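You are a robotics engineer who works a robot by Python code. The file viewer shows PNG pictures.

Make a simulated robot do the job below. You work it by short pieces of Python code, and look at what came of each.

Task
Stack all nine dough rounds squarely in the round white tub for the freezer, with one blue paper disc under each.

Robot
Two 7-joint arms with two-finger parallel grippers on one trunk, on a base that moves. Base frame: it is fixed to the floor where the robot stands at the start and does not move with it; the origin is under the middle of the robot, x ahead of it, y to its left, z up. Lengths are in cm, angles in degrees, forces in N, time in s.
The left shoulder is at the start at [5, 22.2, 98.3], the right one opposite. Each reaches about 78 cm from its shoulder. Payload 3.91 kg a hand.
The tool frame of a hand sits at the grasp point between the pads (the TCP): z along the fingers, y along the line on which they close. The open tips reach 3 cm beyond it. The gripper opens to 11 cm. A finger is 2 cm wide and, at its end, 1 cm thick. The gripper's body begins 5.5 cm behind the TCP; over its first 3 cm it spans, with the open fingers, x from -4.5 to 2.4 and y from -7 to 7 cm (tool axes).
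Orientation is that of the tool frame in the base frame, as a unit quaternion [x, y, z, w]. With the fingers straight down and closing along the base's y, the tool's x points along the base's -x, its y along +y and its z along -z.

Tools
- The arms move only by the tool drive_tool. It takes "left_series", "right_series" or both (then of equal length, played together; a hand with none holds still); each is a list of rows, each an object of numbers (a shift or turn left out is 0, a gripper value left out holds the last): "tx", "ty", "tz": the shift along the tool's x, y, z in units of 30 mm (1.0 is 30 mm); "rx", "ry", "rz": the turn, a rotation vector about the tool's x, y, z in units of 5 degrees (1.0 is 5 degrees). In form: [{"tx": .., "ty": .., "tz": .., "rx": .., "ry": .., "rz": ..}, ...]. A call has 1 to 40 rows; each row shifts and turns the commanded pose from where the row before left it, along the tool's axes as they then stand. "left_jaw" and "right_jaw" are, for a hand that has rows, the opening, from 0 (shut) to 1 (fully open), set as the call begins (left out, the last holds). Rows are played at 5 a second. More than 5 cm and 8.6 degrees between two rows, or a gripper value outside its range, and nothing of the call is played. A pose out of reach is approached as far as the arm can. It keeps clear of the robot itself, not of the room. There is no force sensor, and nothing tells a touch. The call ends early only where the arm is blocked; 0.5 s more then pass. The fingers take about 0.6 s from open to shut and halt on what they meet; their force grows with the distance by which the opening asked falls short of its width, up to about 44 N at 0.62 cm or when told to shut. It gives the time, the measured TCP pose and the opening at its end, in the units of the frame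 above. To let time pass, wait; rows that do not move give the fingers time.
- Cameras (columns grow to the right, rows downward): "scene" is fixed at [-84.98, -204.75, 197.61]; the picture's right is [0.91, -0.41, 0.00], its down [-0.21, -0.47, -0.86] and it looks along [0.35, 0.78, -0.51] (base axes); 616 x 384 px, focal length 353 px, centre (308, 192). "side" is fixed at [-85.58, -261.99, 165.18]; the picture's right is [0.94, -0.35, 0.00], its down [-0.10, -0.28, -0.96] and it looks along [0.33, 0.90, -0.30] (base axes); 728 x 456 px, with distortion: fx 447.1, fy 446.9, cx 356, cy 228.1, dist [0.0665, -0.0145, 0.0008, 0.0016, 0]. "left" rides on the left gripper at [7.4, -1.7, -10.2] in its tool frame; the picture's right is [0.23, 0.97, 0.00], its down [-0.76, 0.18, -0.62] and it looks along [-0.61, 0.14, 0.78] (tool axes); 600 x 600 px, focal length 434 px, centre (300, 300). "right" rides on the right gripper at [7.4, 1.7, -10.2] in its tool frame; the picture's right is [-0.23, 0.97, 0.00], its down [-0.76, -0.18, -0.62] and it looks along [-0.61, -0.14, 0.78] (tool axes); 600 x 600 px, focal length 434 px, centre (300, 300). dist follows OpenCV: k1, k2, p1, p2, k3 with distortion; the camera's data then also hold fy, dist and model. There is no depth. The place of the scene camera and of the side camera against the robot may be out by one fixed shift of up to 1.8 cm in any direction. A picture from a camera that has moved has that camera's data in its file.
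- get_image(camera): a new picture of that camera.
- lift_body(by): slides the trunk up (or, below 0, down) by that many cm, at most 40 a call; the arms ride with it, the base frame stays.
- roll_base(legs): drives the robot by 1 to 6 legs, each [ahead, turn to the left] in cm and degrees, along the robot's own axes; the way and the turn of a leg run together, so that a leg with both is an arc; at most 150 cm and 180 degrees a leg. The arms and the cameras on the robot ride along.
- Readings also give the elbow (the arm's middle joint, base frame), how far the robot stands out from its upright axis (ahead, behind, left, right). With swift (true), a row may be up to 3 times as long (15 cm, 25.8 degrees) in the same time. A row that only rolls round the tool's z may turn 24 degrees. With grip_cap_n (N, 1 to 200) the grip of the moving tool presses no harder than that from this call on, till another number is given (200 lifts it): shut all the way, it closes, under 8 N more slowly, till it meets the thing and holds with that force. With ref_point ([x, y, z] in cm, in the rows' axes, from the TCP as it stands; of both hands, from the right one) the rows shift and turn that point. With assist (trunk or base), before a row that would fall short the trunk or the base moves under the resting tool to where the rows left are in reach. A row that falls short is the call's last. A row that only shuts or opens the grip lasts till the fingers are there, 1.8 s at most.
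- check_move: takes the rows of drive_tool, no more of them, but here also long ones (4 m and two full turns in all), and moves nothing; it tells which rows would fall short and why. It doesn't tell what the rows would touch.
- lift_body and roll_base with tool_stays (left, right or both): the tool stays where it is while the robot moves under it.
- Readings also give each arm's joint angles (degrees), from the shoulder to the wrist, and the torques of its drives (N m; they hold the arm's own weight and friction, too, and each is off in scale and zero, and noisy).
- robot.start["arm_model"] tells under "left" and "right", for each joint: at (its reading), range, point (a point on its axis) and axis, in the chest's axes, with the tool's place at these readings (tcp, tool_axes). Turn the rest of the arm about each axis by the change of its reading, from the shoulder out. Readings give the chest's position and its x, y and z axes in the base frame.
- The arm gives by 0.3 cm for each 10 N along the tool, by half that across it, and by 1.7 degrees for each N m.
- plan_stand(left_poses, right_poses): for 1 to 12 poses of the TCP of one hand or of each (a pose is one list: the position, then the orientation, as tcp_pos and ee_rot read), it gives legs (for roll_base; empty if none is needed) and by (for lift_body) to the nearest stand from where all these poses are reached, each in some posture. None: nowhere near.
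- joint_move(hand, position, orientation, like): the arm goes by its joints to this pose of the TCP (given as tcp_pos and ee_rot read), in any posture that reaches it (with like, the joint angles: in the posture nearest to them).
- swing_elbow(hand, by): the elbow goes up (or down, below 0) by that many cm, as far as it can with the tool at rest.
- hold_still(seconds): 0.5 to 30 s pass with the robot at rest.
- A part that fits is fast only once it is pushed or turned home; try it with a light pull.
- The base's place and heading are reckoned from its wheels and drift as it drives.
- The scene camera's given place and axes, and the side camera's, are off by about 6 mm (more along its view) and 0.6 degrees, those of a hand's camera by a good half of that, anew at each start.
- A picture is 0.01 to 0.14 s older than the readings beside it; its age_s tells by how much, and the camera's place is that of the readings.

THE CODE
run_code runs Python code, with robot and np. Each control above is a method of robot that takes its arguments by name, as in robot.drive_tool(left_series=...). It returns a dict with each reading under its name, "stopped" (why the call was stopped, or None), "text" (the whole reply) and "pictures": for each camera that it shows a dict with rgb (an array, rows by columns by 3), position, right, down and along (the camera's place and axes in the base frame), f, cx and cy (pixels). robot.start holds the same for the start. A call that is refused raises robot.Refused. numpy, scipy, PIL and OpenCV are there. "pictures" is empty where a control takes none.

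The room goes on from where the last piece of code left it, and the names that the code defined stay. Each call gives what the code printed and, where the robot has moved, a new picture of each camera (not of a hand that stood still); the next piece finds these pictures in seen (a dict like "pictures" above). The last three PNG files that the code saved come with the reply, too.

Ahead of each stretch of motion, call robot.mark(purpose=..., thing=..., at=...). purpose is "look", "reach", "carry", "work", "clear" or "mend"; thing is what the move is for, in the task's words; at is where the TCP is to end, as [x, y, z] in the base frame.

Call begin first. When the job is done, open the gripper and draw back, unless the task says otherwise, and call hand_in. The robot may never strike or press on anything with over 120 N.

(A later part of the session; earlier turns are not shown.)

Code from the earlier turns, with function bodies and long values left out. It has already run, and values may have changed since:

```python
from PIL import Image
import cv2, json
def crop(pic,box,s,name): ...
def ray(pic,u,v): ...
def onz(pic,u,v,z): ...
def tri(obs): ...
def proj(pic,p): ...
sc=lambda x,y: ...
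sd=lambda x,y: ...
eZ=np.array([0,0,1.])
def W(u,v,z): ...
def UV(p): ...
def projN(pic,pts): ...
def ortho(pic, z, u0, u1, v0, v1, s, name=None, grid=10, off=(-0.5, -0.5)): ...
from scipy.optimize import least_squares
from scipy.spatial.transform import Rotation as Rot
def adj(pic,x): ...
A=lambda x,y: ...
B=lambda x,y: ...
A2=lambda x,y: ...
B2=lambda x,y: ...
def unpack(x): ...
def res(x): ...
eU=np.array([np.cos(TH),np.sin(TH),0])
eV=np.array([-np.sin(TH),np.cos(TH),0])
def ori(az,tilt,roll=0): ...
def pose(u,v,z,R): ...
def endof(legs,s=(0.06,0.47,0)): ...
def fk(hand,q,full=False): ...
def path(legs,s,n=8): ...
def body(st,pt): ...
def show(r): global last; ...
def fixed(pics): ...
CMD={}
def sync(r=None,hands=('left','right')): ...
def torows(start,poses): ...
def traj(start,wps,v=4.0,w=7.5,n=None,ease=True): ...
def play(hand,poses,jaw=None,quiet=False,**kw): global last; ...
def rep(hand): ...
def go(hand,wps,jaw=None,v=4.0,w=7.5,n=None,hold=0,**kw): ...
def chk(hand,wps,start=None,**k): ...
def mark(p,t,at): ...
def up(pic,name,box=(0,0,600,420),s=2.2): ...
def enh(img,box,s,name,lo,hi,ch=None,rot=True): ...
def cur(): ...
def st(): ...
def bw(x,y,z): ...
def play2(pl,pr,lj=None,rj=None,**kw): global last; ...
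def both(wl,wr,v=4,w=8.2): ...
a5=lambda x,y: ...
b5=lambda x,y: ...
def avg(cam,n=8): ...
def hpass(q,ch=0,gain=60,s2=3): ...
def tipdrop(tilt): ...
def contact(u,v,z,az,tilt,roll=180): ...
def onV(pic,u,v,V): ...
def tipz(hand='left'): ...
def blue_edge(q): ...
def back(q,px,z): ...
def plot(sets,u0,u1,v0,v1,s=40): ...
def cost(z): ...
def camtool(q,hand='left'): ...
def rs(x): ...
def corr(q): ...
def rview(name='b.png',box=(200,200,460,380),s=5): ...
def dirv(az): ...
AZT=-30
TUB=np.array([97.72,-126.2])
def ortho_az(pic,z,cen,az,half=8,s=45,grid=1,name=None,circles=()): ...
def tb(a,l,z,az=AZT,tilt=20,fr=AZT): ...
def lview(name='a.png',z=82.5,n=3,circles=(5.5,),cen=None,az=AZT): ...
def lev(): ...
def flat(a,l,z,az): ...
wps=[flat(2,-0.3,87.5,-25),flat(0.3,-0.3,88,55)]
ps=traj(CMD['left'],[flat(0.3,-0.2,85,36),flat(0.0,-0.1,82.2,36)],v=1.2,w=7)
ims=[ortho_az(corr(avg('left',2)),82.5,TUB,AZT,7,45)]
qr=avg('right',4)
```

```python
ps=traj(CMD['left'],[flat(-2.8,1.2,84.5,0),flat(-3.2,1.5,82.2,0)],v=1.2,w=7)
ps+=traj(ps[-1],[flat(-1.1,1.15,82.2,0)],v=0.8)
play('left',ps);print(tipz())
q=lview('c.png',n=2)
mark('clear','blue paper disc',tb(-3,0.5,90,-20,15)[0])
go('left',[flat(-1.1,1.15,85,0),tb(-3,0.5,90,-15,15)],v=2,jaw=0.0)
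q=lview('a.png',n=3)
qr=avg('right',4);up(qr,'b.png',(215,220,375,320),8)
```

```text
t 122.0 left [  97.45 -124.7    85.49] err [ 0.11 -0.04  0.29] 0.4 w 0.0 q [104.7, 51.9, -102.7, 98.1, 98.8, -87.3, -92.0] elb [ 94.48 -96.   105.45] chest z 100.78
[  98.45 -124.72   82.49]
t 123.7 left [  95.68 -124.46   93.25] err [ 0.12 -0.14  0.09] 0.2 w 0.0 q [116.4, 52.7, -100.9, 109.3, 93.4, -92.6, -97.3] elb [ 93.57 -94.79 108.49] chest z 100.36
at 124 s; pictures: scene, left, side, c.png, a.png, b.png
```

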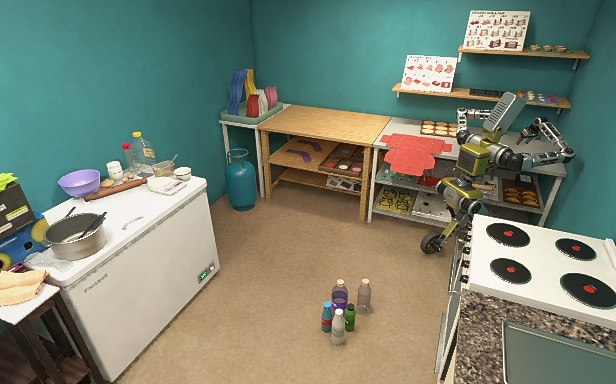

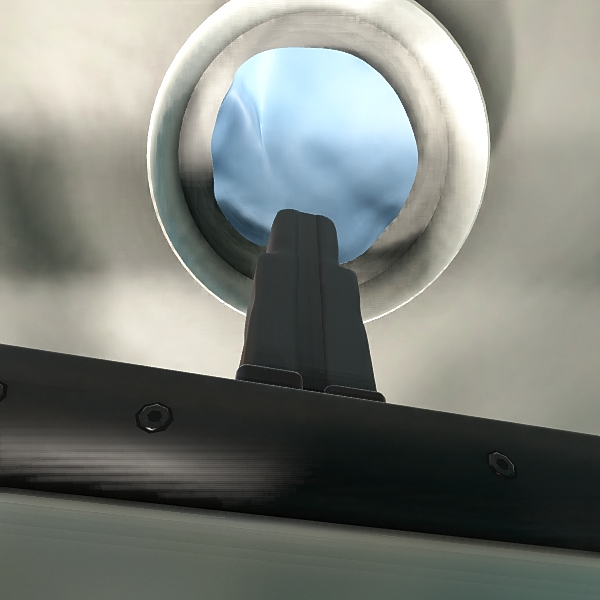

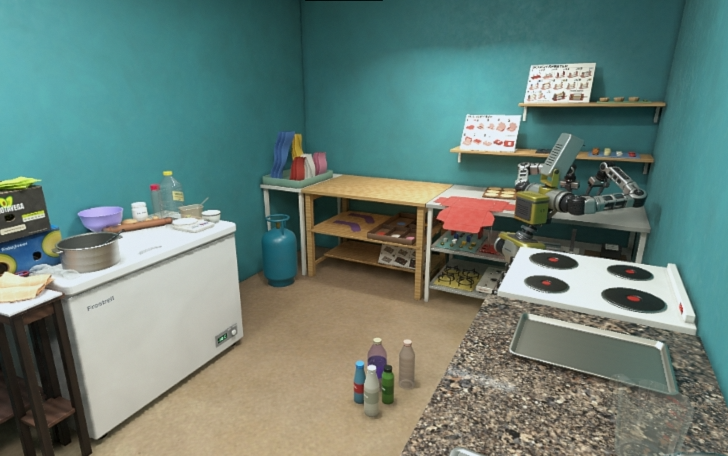

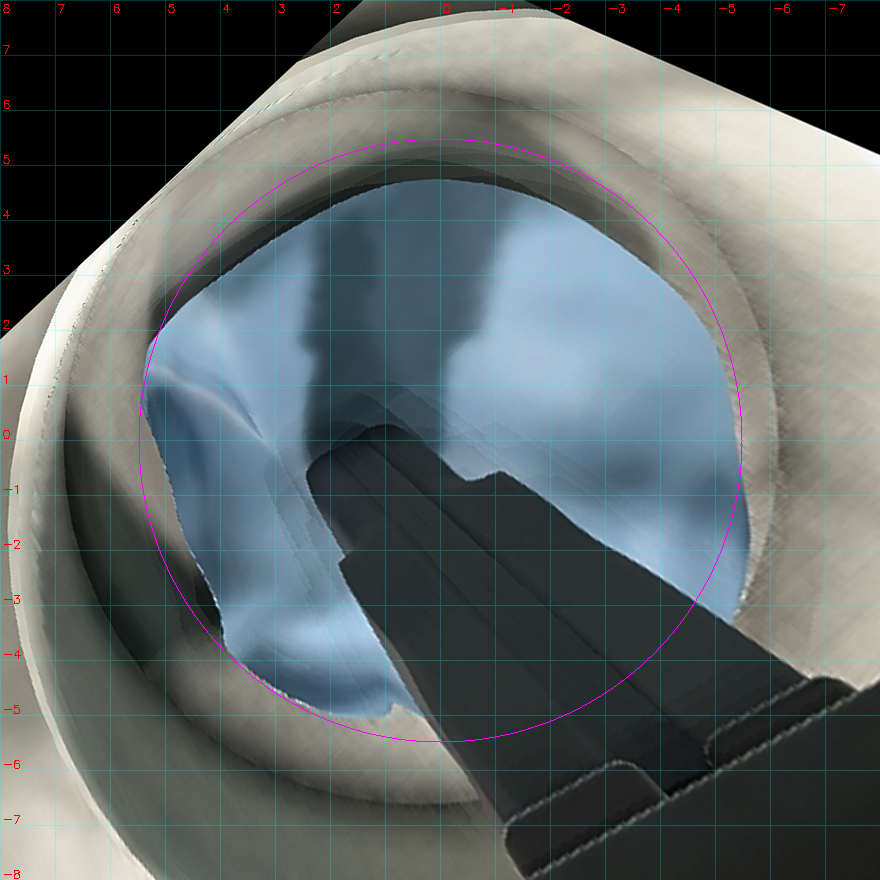

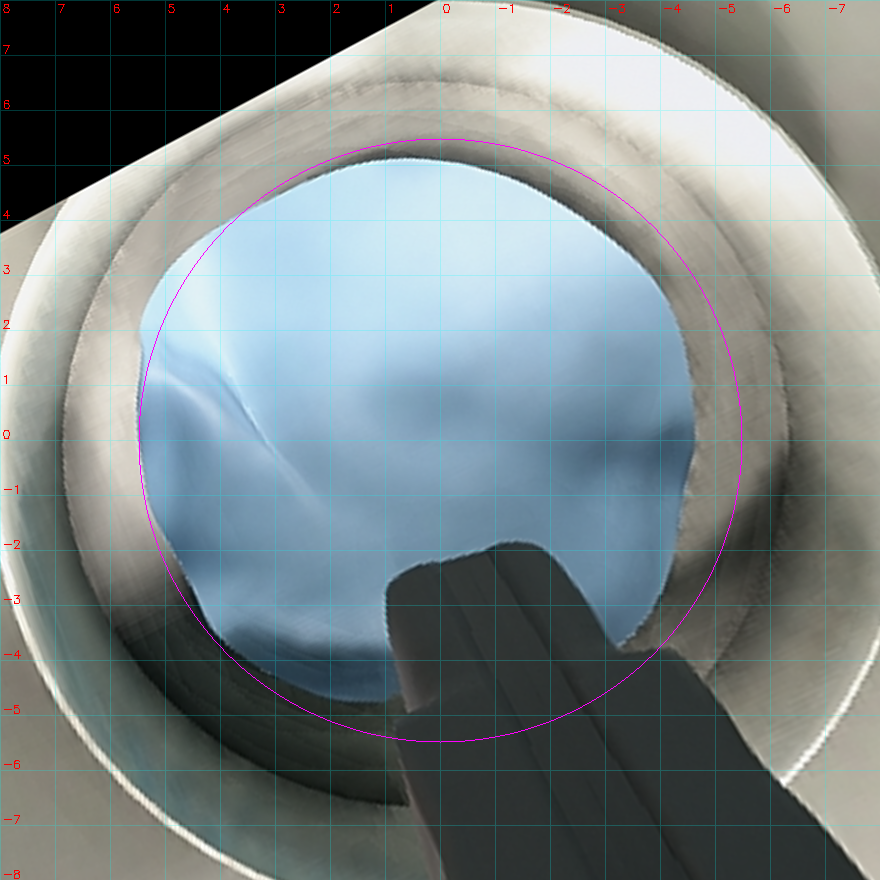

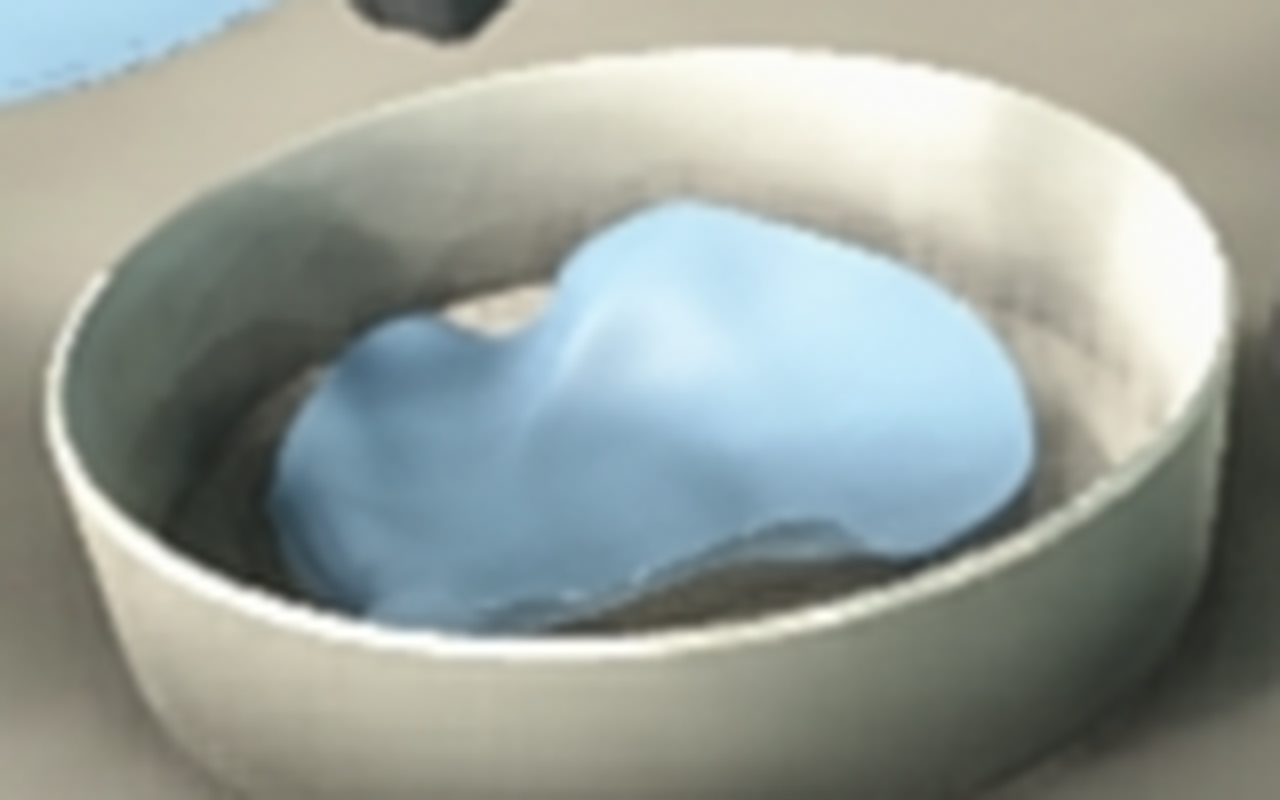

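```python
TUB=TUB-0.1*dirv(AZT)+0.33*dirv(AZT+90);print(TUB)
wps=[contact(108,-104,93,0,20),contact(122,-80,90,8,27)]
tr=traj(CMD['left'],wps,v=4.3)
t2=tr+traj(tr[-1],[contact(123,-79.7,83.2,5,27)]);t2+=traj(t2[-1],[contact(116.8,-80,83.2,0,27)])
print(robot.check_move(left_series=torows(CMD['left'],t2))['text'])
mark('reach','board with the dough rounds',contact(123,-79.7,83.2,5,27)[0])
play('left',tr,jaw=1.0)
q=corr(avg('left',3));S12=q
ortho(q,83.3,105,140,-100,-60,24,'a.png',grid=2)
```

```text
[  97.8  -125.86]
every row is in reach
t 126.9 left [121.87 -80.17  93.22] err [ 0.34 -0.1   0.09] 0.3 w 10.97 q [115.5, 91.4, -92.4, 61.8, 69.5, -84.6, -161.9] elb [ 86.35 -77.98 100.84] chest z 100.35
at 127 s; pictures: scene, left, side, a.png
```

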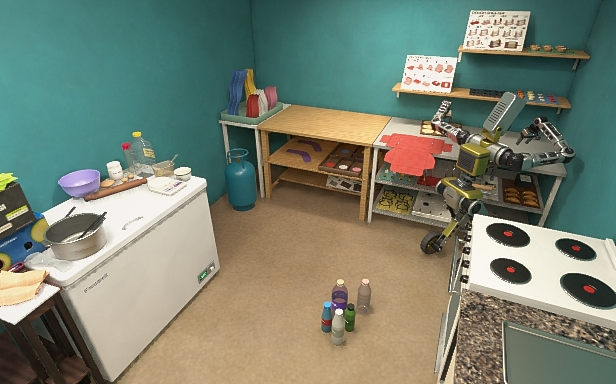

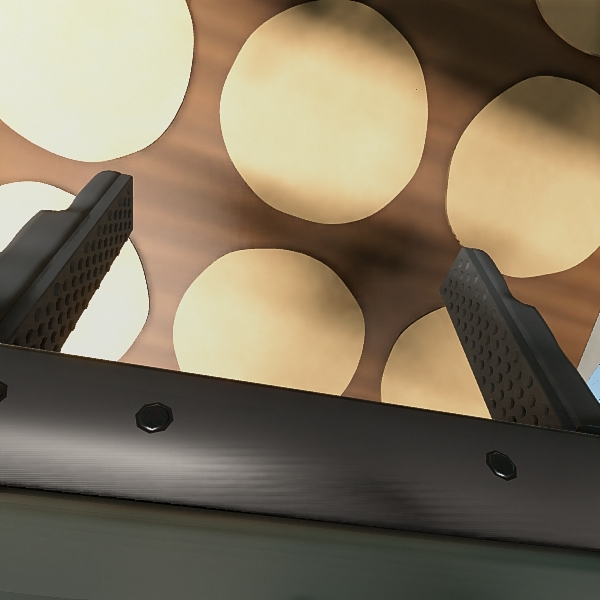

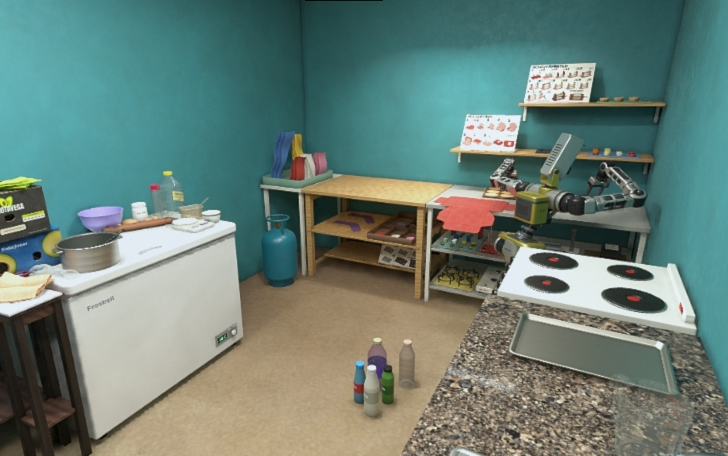

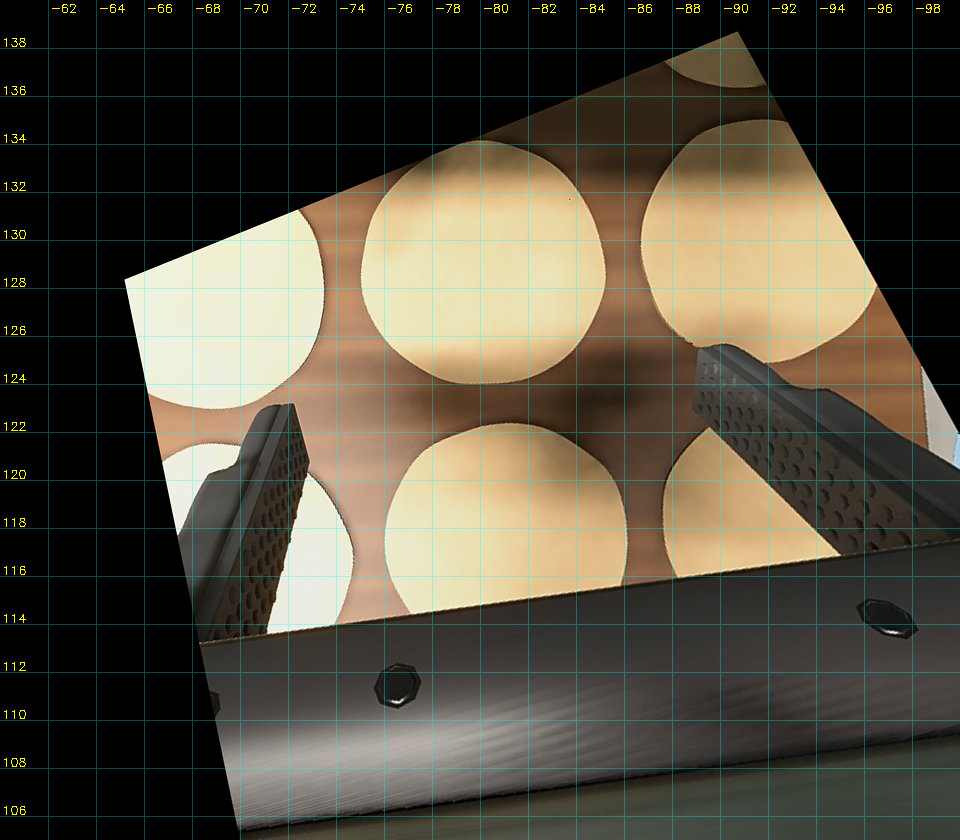

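```python
def down(u,v,z,az): return (W(u,v,z+3),ori(az,0,180))
C1=np.array([118.36,-92.7])
wps=[down(C1[0]-1,C1[1]-0.5,87.5,45)]
mark('reach','dough round',down(*C1,83.3,45)[0])
go('left',wps,v=3.5,w=8.2)
q=corr(avg('left',3))
ortho_az(q,83.4,C1,45,8,55,name='a.png',circles=(5.1,))
```

```text
t 128.7 left [117.46 -93.31  90.61] err [ 0.1  -0.11  0.11] 0.5 w 10.97 q [106.2, 75.7, -91.7, 56.3, 85.5, -104.2, -112.0] elb [ 91.27 -84.48 103.12] chest z 100.35
at 129 s; pictures: scene, left, side, a.png
```

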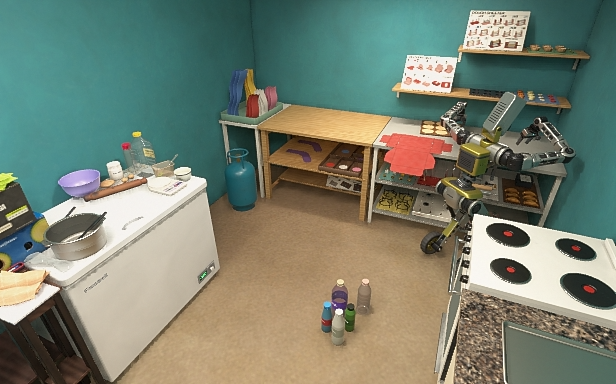

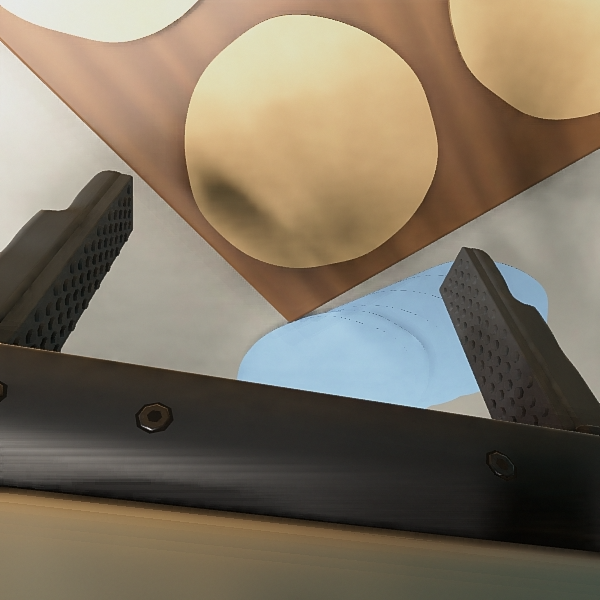

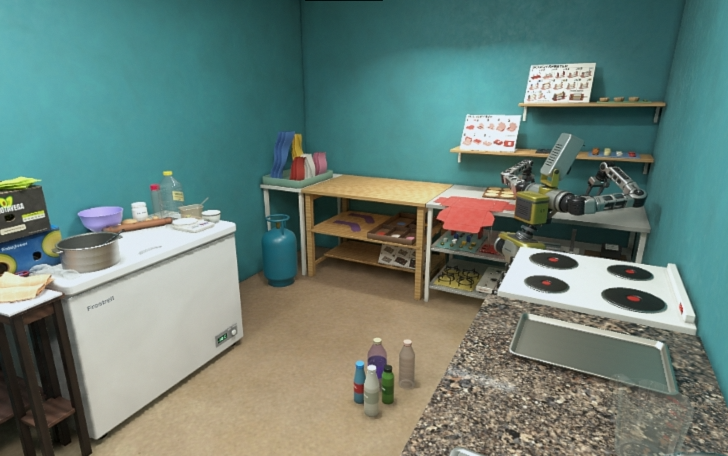

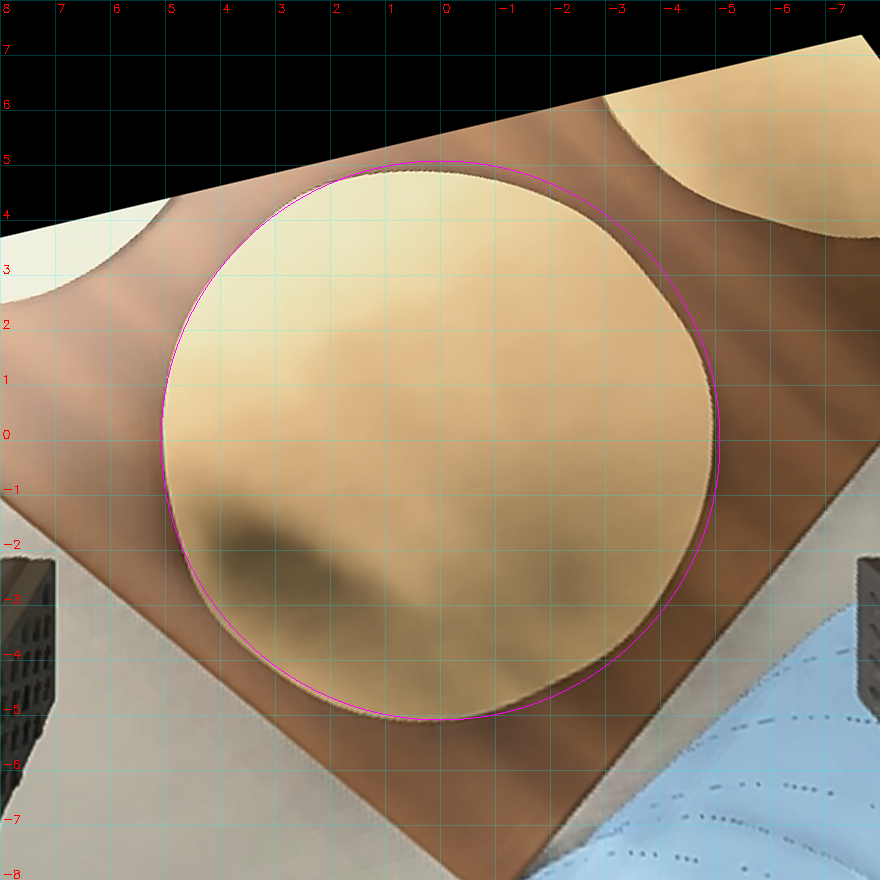

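```python
C1=C1-0.05*dirv(45)+0.05*dirv(135)
ps=traj(CMD['left'],[down(C1[0]-.08,C1[1]+.08,84.5,45)],v=1.5)+[down(C1[0]-.08,C1[1]+.08,83.6,45),down(C1[0]-.08,C1[1]+.08,83.15,45)]
play('left',ps);print(tipz(),last['left_joint torques'],lev())
def snap(): return robot.get_image(camera='left')['pictures']['left']
ims=[snap()['rgb'][:420]]
mark('work','dough round',CMD['left'][0])
for j in(0.87,0.80):
    play('left',[CMD['left']],jaw=j,quiet=True);print(last['left_width'],tipz(),lev())
    ims.append(snap()['rgb'][:420])
Image.fromarray(np.hstack(ims[:2])).save('a.png')
qr=avg('right',4);up(qr,'b.png',(330,290,480,385),8)
```

```text
t 130.2 left [118.39 -92.82  86.43] err [ 0.18 -0.2   0.28] 0.3 w 10.97 q [99.9, 76.3, -92.3, 54.8, 87.9, -97.3, -113.9] elb [ 90.73 -84.06 101.82] chest z 100.36
[119.09 -92.12  83.43] [5.07, -1.2, 4.19, 0.32, -0.22, 0.01, -0.06] -0.08
9.58 [119.09 -92.03  83.37] -0.08
8.6 [117.66 -93.46  83.37] 0.0
at 132 s; pictures: scene, left, side, a.png, b.png
```

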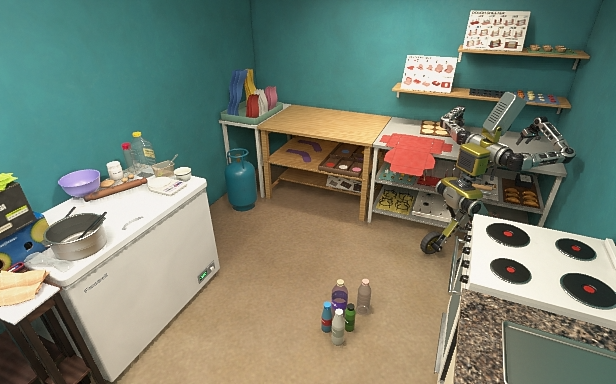

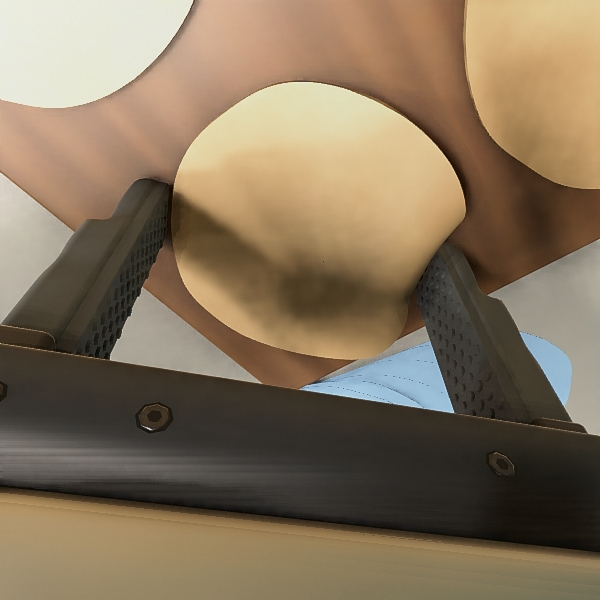

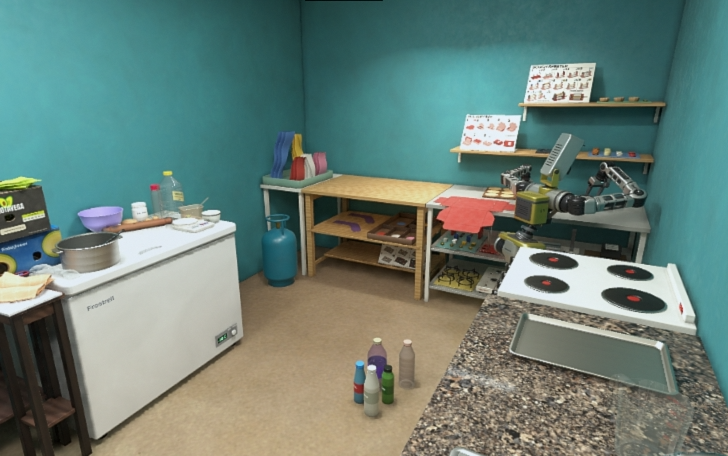

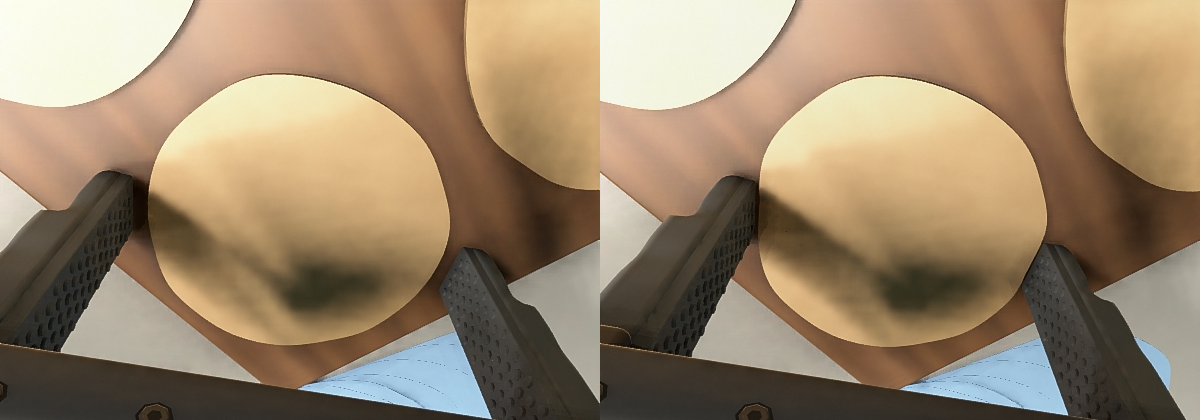

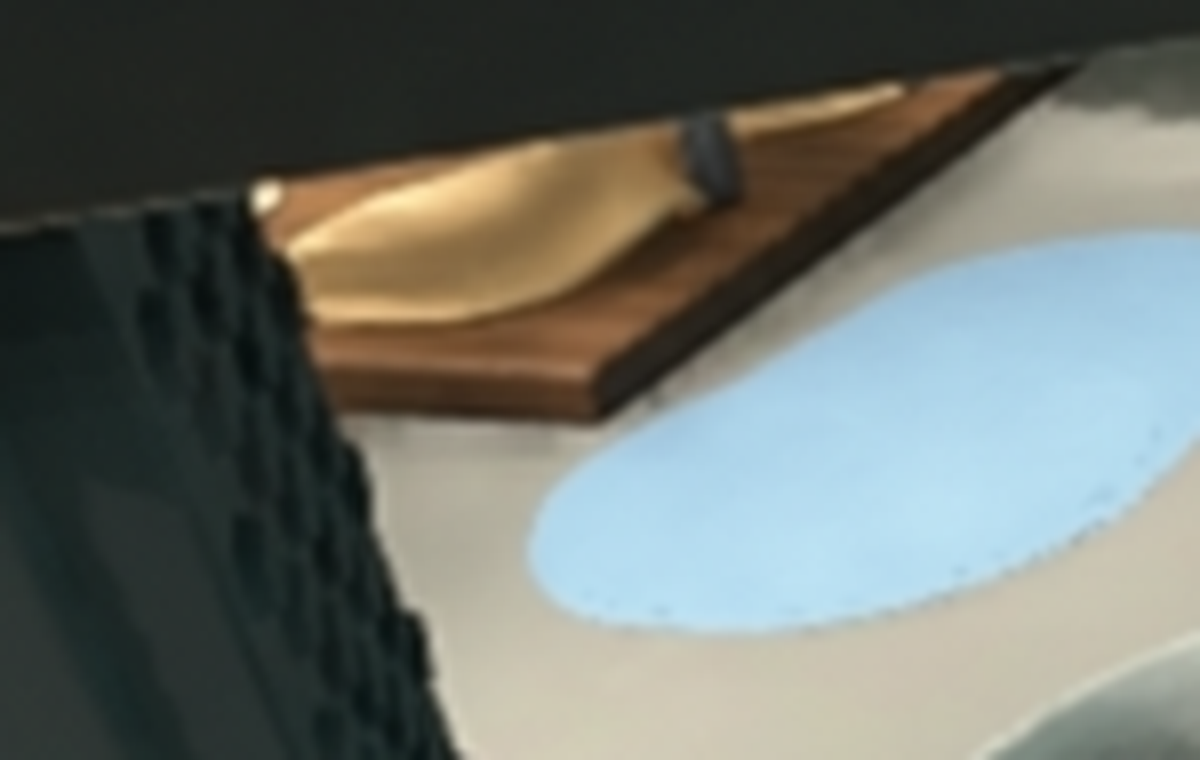

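```python
ims=[];rs_=[]
for j in(0.70,0.60):
    play('left',[CMD['left']],jaw=j,quiet=True);print(last['left_width'],tipz(),lev())
    ims.append(snap()['rgb'][:420])
Image.fromarray(np.hstack(ims[:2])).save('a.png')
qr=avg('right',4);up(qr,'b.png',(330,290,480,385),8)
crop(robot.get_image(camera='scene')['pictures']['scene'],(420,105,480,150),14,'c.png')
```

```text
7.49 [117.65 -93.48  83.37] 0.0
6.53 [117.62 -93.55  83.4 ] -0.0
at 134 s; pictures: scene, left, side, a.png, b.png, c.png
```

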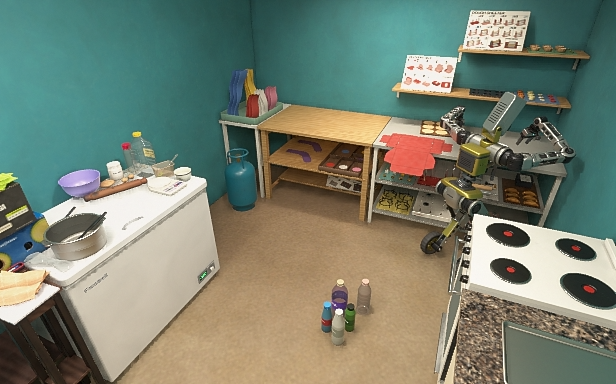

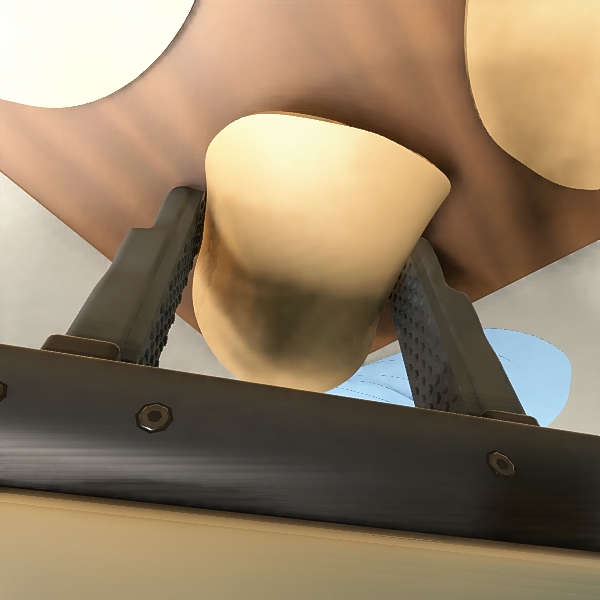

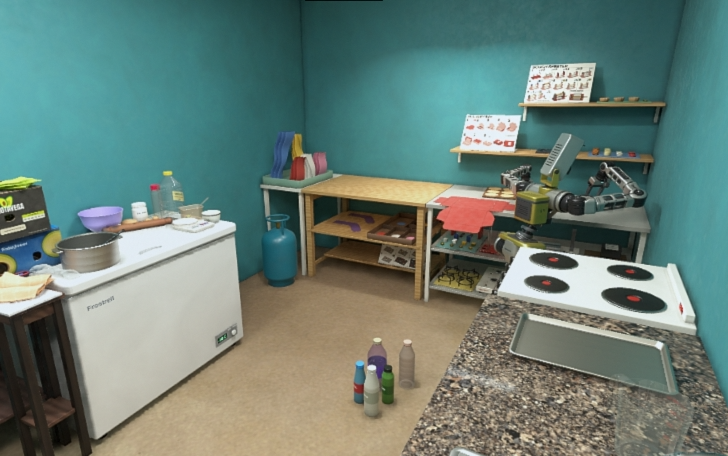

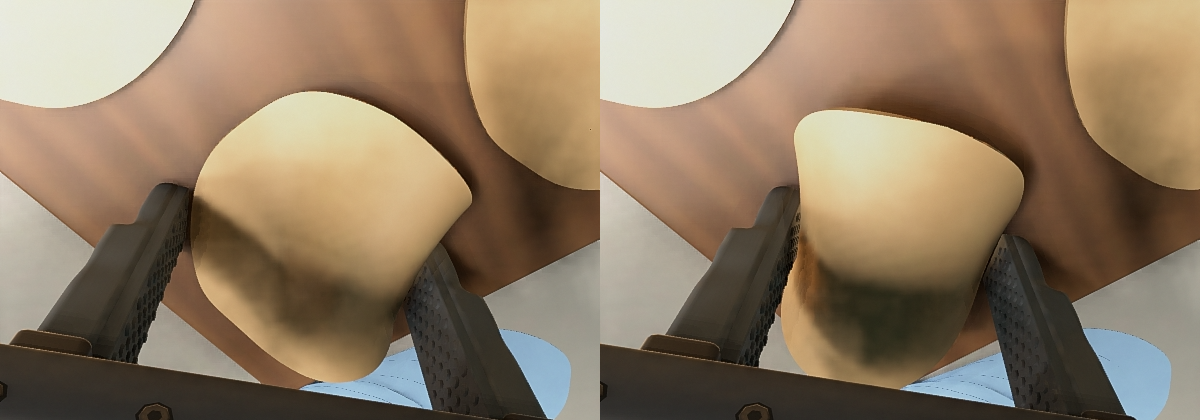

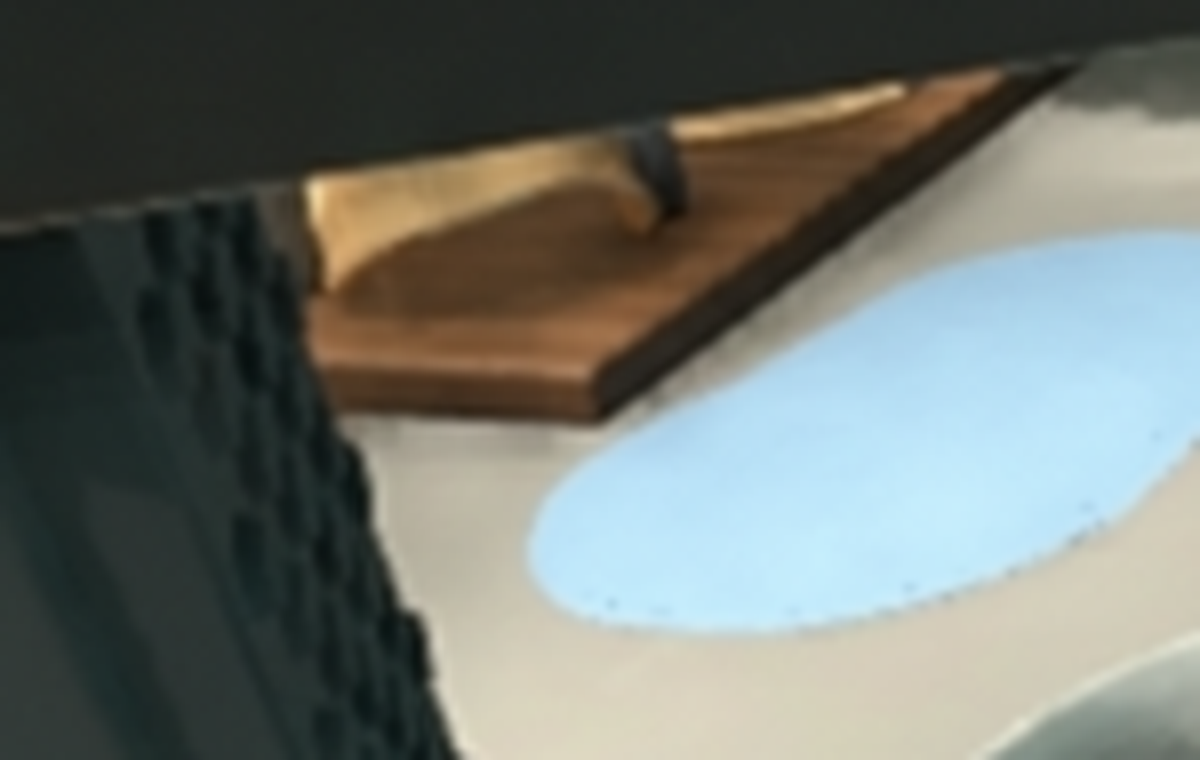

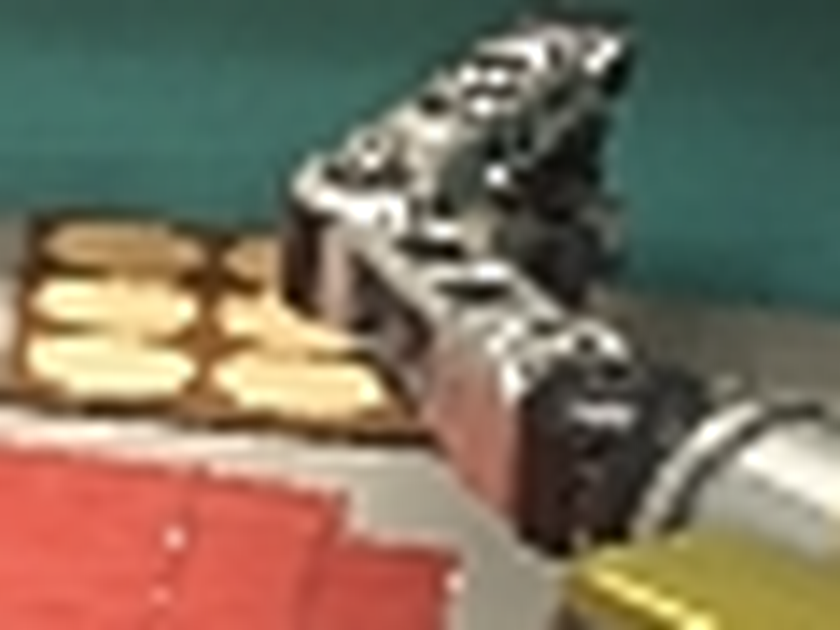

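```python
play('left',[CMD['left']],jaw=0.5,quiet=True);print(last['left_width'],tipz(),lev())
ims=[snap()['rgb'][:420]]
mark('carry','dough round',down(C1[0],C1[1],86,45)[0])
go('left',[down(C1[0]-.3,C1[1]-.2,85.5,45)],v=0.7)
ims.append(snap()['rgb'][:420])
Image.fromarray(np.hstack(ims[:2])).save('a.png')
qr=avg('right',4);up(qr,'b.png',(330,290,480,385),8)
```

```text
5.44 [117.63 -93.54  83.4 ] -0.08
t 135.8 left [118.06 -92.81  88.62] err [0.07 0.09 0.12] 0.1 w 5.43 q [106.1, 75.9, -96.3, 55.1, 87.8, -99.8, -113.4] elb [ 91.05 -84.3  102.67] chest z 100.38
at 136 s; pictures: scene, left, side, a.png, b.png
```

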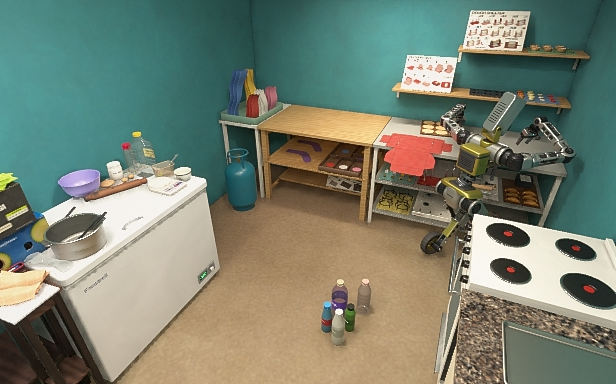

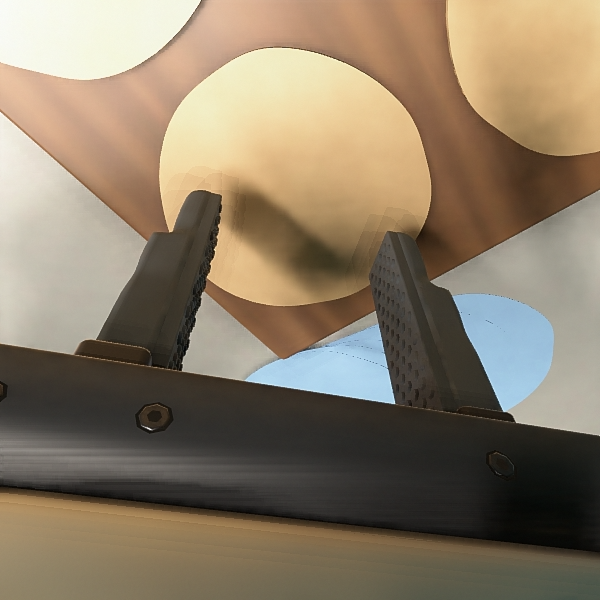

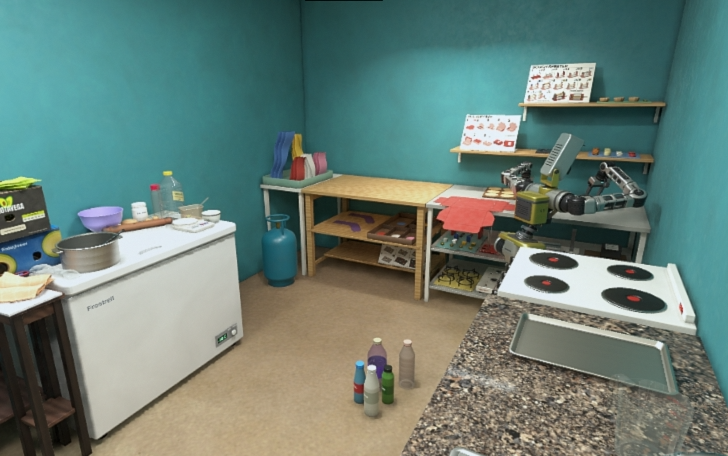

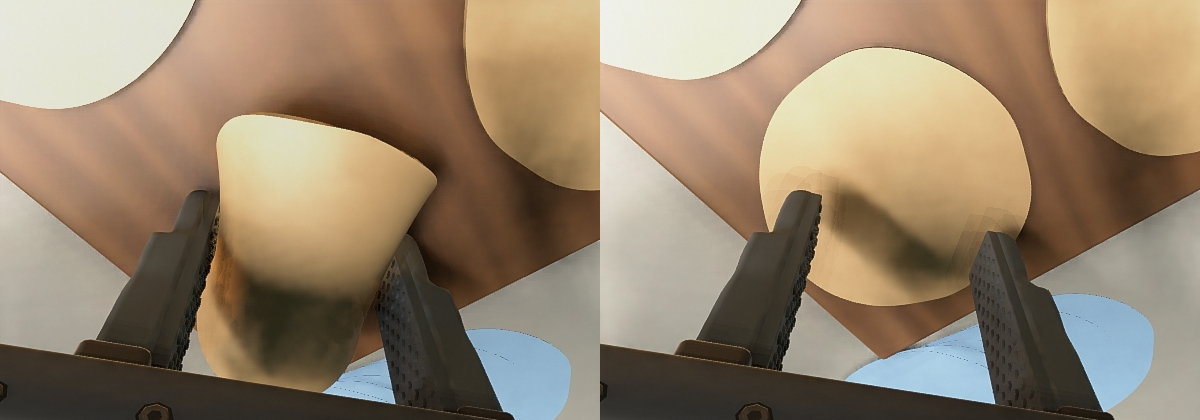

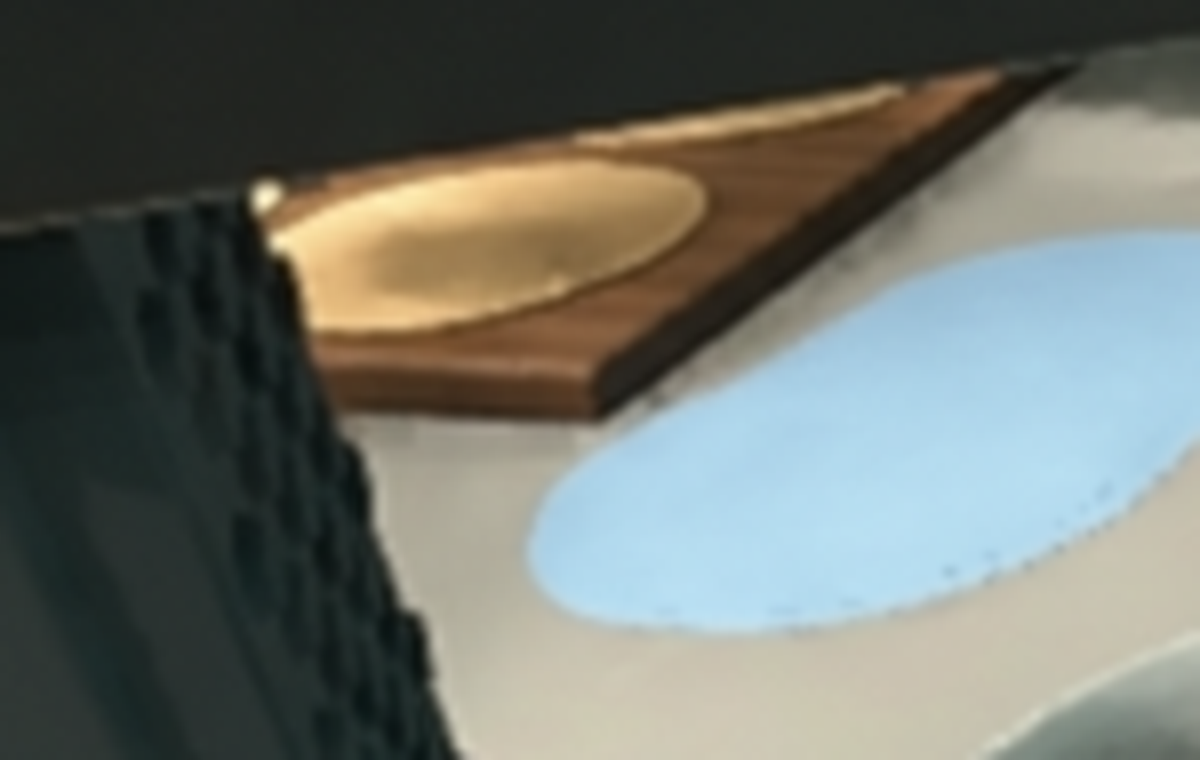

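```python
def fingermask(q):
    f=q['rgb'].astype('f4')
    m=np.zeros((600,600),'u1');cv2.fillPoly(m,[np.array([[0,338],[600,428],[600,600],[0,600]])],1)
    R=Rot.from_quat(last['left_ee_rot']);p=np.array(last['left_tcp_pos']);w=last['left_width']
    for s in(-1,1):
        pts=[p+R.apply([x,s*(w/2+y),z]) for x in(-1.25,1.25) for y,z in((-.1,3.1),(1.25,3.1),(1.8,1.6),(2.3,-5.5),(-.1,-5.5))]
        px=np.array([proj(q,a) for a in pts]).astype('i4');cv2.fillConvexPoly(m,cv2.convexHull(px),1)
    return m
def fitround(q,c0,z,r0=5.05,kind='dough',span=1.0,it=2,show=None,az=0):
    f=(q['f32'] if 'f32' in q else q['rgb'].astype('f4'))
    g=np.log(f[...,1]+8) if kind=='dough' else 3*(np.log(f[...,2]+8)-np.log(f[...,0]+8)) if kind=='blue' else -3*(np.log(f[...,2]+8)-np.log(f[...,0]+8))
    g=cv2.GaussianBlur(g.astype('f4'),(0,0),.7);fm=fingermask(q)
    c=np.array(c0,float)
    for k in range(it):
        th=np.radians(np.arange(0,360,4));rr=np.arange(r0-span,r0+span,.03)
        uv=c+rr[None,:,None]*np.stack([np.cos(th),np.sin(th)],-1)[:,None,:]
        x,y=projN(q,uv[...,:1]*eU+uv[...,1:]*eV+z*eZ)
        ok=(x>2)&(x<597)&(y>2)&(y<597);xi=np.clip(x,0,599).astype(int);yi=np.clip(y,0,599).astype(int);ok&=fm[yi,xi]==0
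        s=cv2.remap(g,(x-.5).astype('f4'),(y-.5).astype('f4'),cv2.INTER_LINEAR)
        d=s[:,:-4]-s[:,4:];d[~(ok[:,:-4]&ok[:,4:])]=0
        j=d.argmax(1);good=(d.max(1)>0.1)
        E_=uv[np.arange(len(th)),j+2][good]
        sol=least_squares(lambda x:np.r_[np.linalg.norm(E_-x[:2],axis=1)-x[2],(x[2]-r0)*1.0],np.r_[c,r0],loss='cauchy',f_scale=.12)
        c=sol.x[:2];span=min(span,.6)
    inl=np.abs(sol.fun[:-1])<.25
    if show:
        im=ortho_az(q,z,c,az,8,50,circles=(sol.x[2],))
        for e in E_[inl]: cv2.circle(im,(int((8-(e-c)@dirv(az+90))*50),int((8-(e-c)@dirv(az))*50)),2,(255,0,0),-1)
        Image.fromarray(im).save(show)
    return c,sol.x[2],int(inl.sum()),E_[inl]
q=corr(avg('left',2))
c,r_,n_,E_=fitround(q,C1,83.55,show='a.png',az=45);print(c,r_,n_,c-C1)
```

```text
[118.11 -92.31] 4.907984546885709 67 [-0.17  0.39]
at 136 s; pictures: a.png
```

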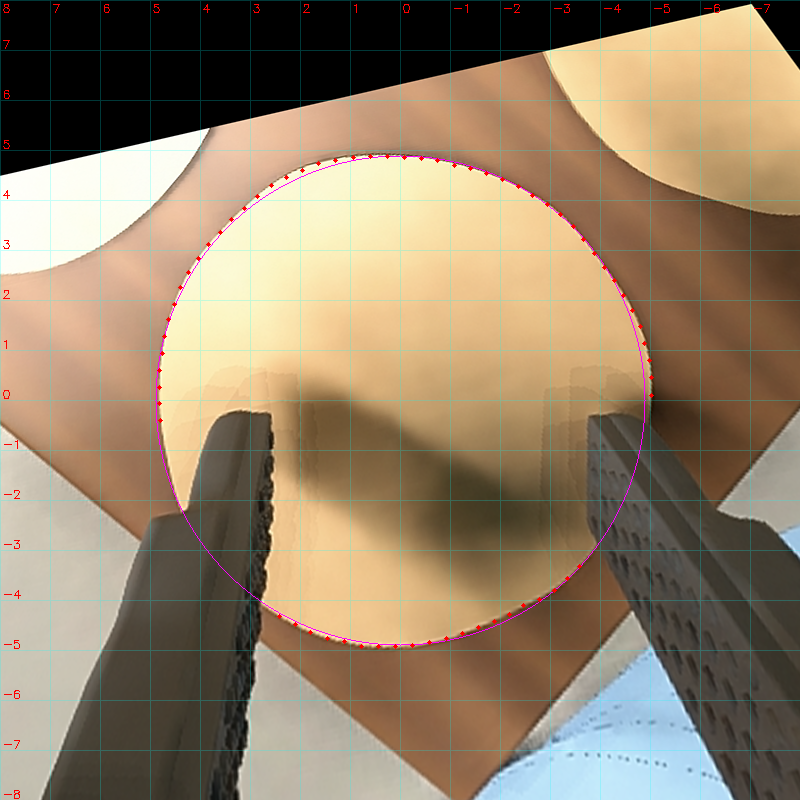

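```python
C1=c+np.array([-.1,.12])
mark('reach','dough round',down(*C1,83.2,45)[0])
ps=[down(*C1,85.5,45),down(*C1,85.2,45),down(*C1,84.3,45),down(*C1,83.55,45),down(*C1,83.2,45)]
play('left',ps,jaw=1.0);print(tipz())
mark('work','dough round',CMD['left'][0])
ims=[]
for j in(0.8,0.6,0.4,0.28,0.18):
    play('left',[CMD['left']],jaw=j,quiet=True);print(last['left_width'],tipz(),lev())
    ims.append(snap()['rgb'][:420,100:500])
Image.fromarray(np.hstack(ims[2:])).save('a.png')
qr=avg('right',4);up(qr,'b.png',(330,290,480,385),8)
```

```text
t 137.0 left [118.07 -92.3   86.41] err [ 0.05 -0.11  0.21] 0.3 w 10.96 q [103.0, 77.3, -96.5, 56.0, 88.9, -96.7, -113.8] elb [ 90.87 -83.5  102.22] chest z 100.39
[117.36 -93.    83.41]
8.76 [117.34 -93.02  83.4 ] -0.08
6.4 [117.36 -93.01  83.45] 0.0
4.32 [117.37 -93.    83.45] 0.0
2.94 [117.32 -92.99  83.45] 0.0
1.96 [117.34 -92.98  83.45] 0.0
at 141 s; pictures: scene, left, side, a.png, b.png
```

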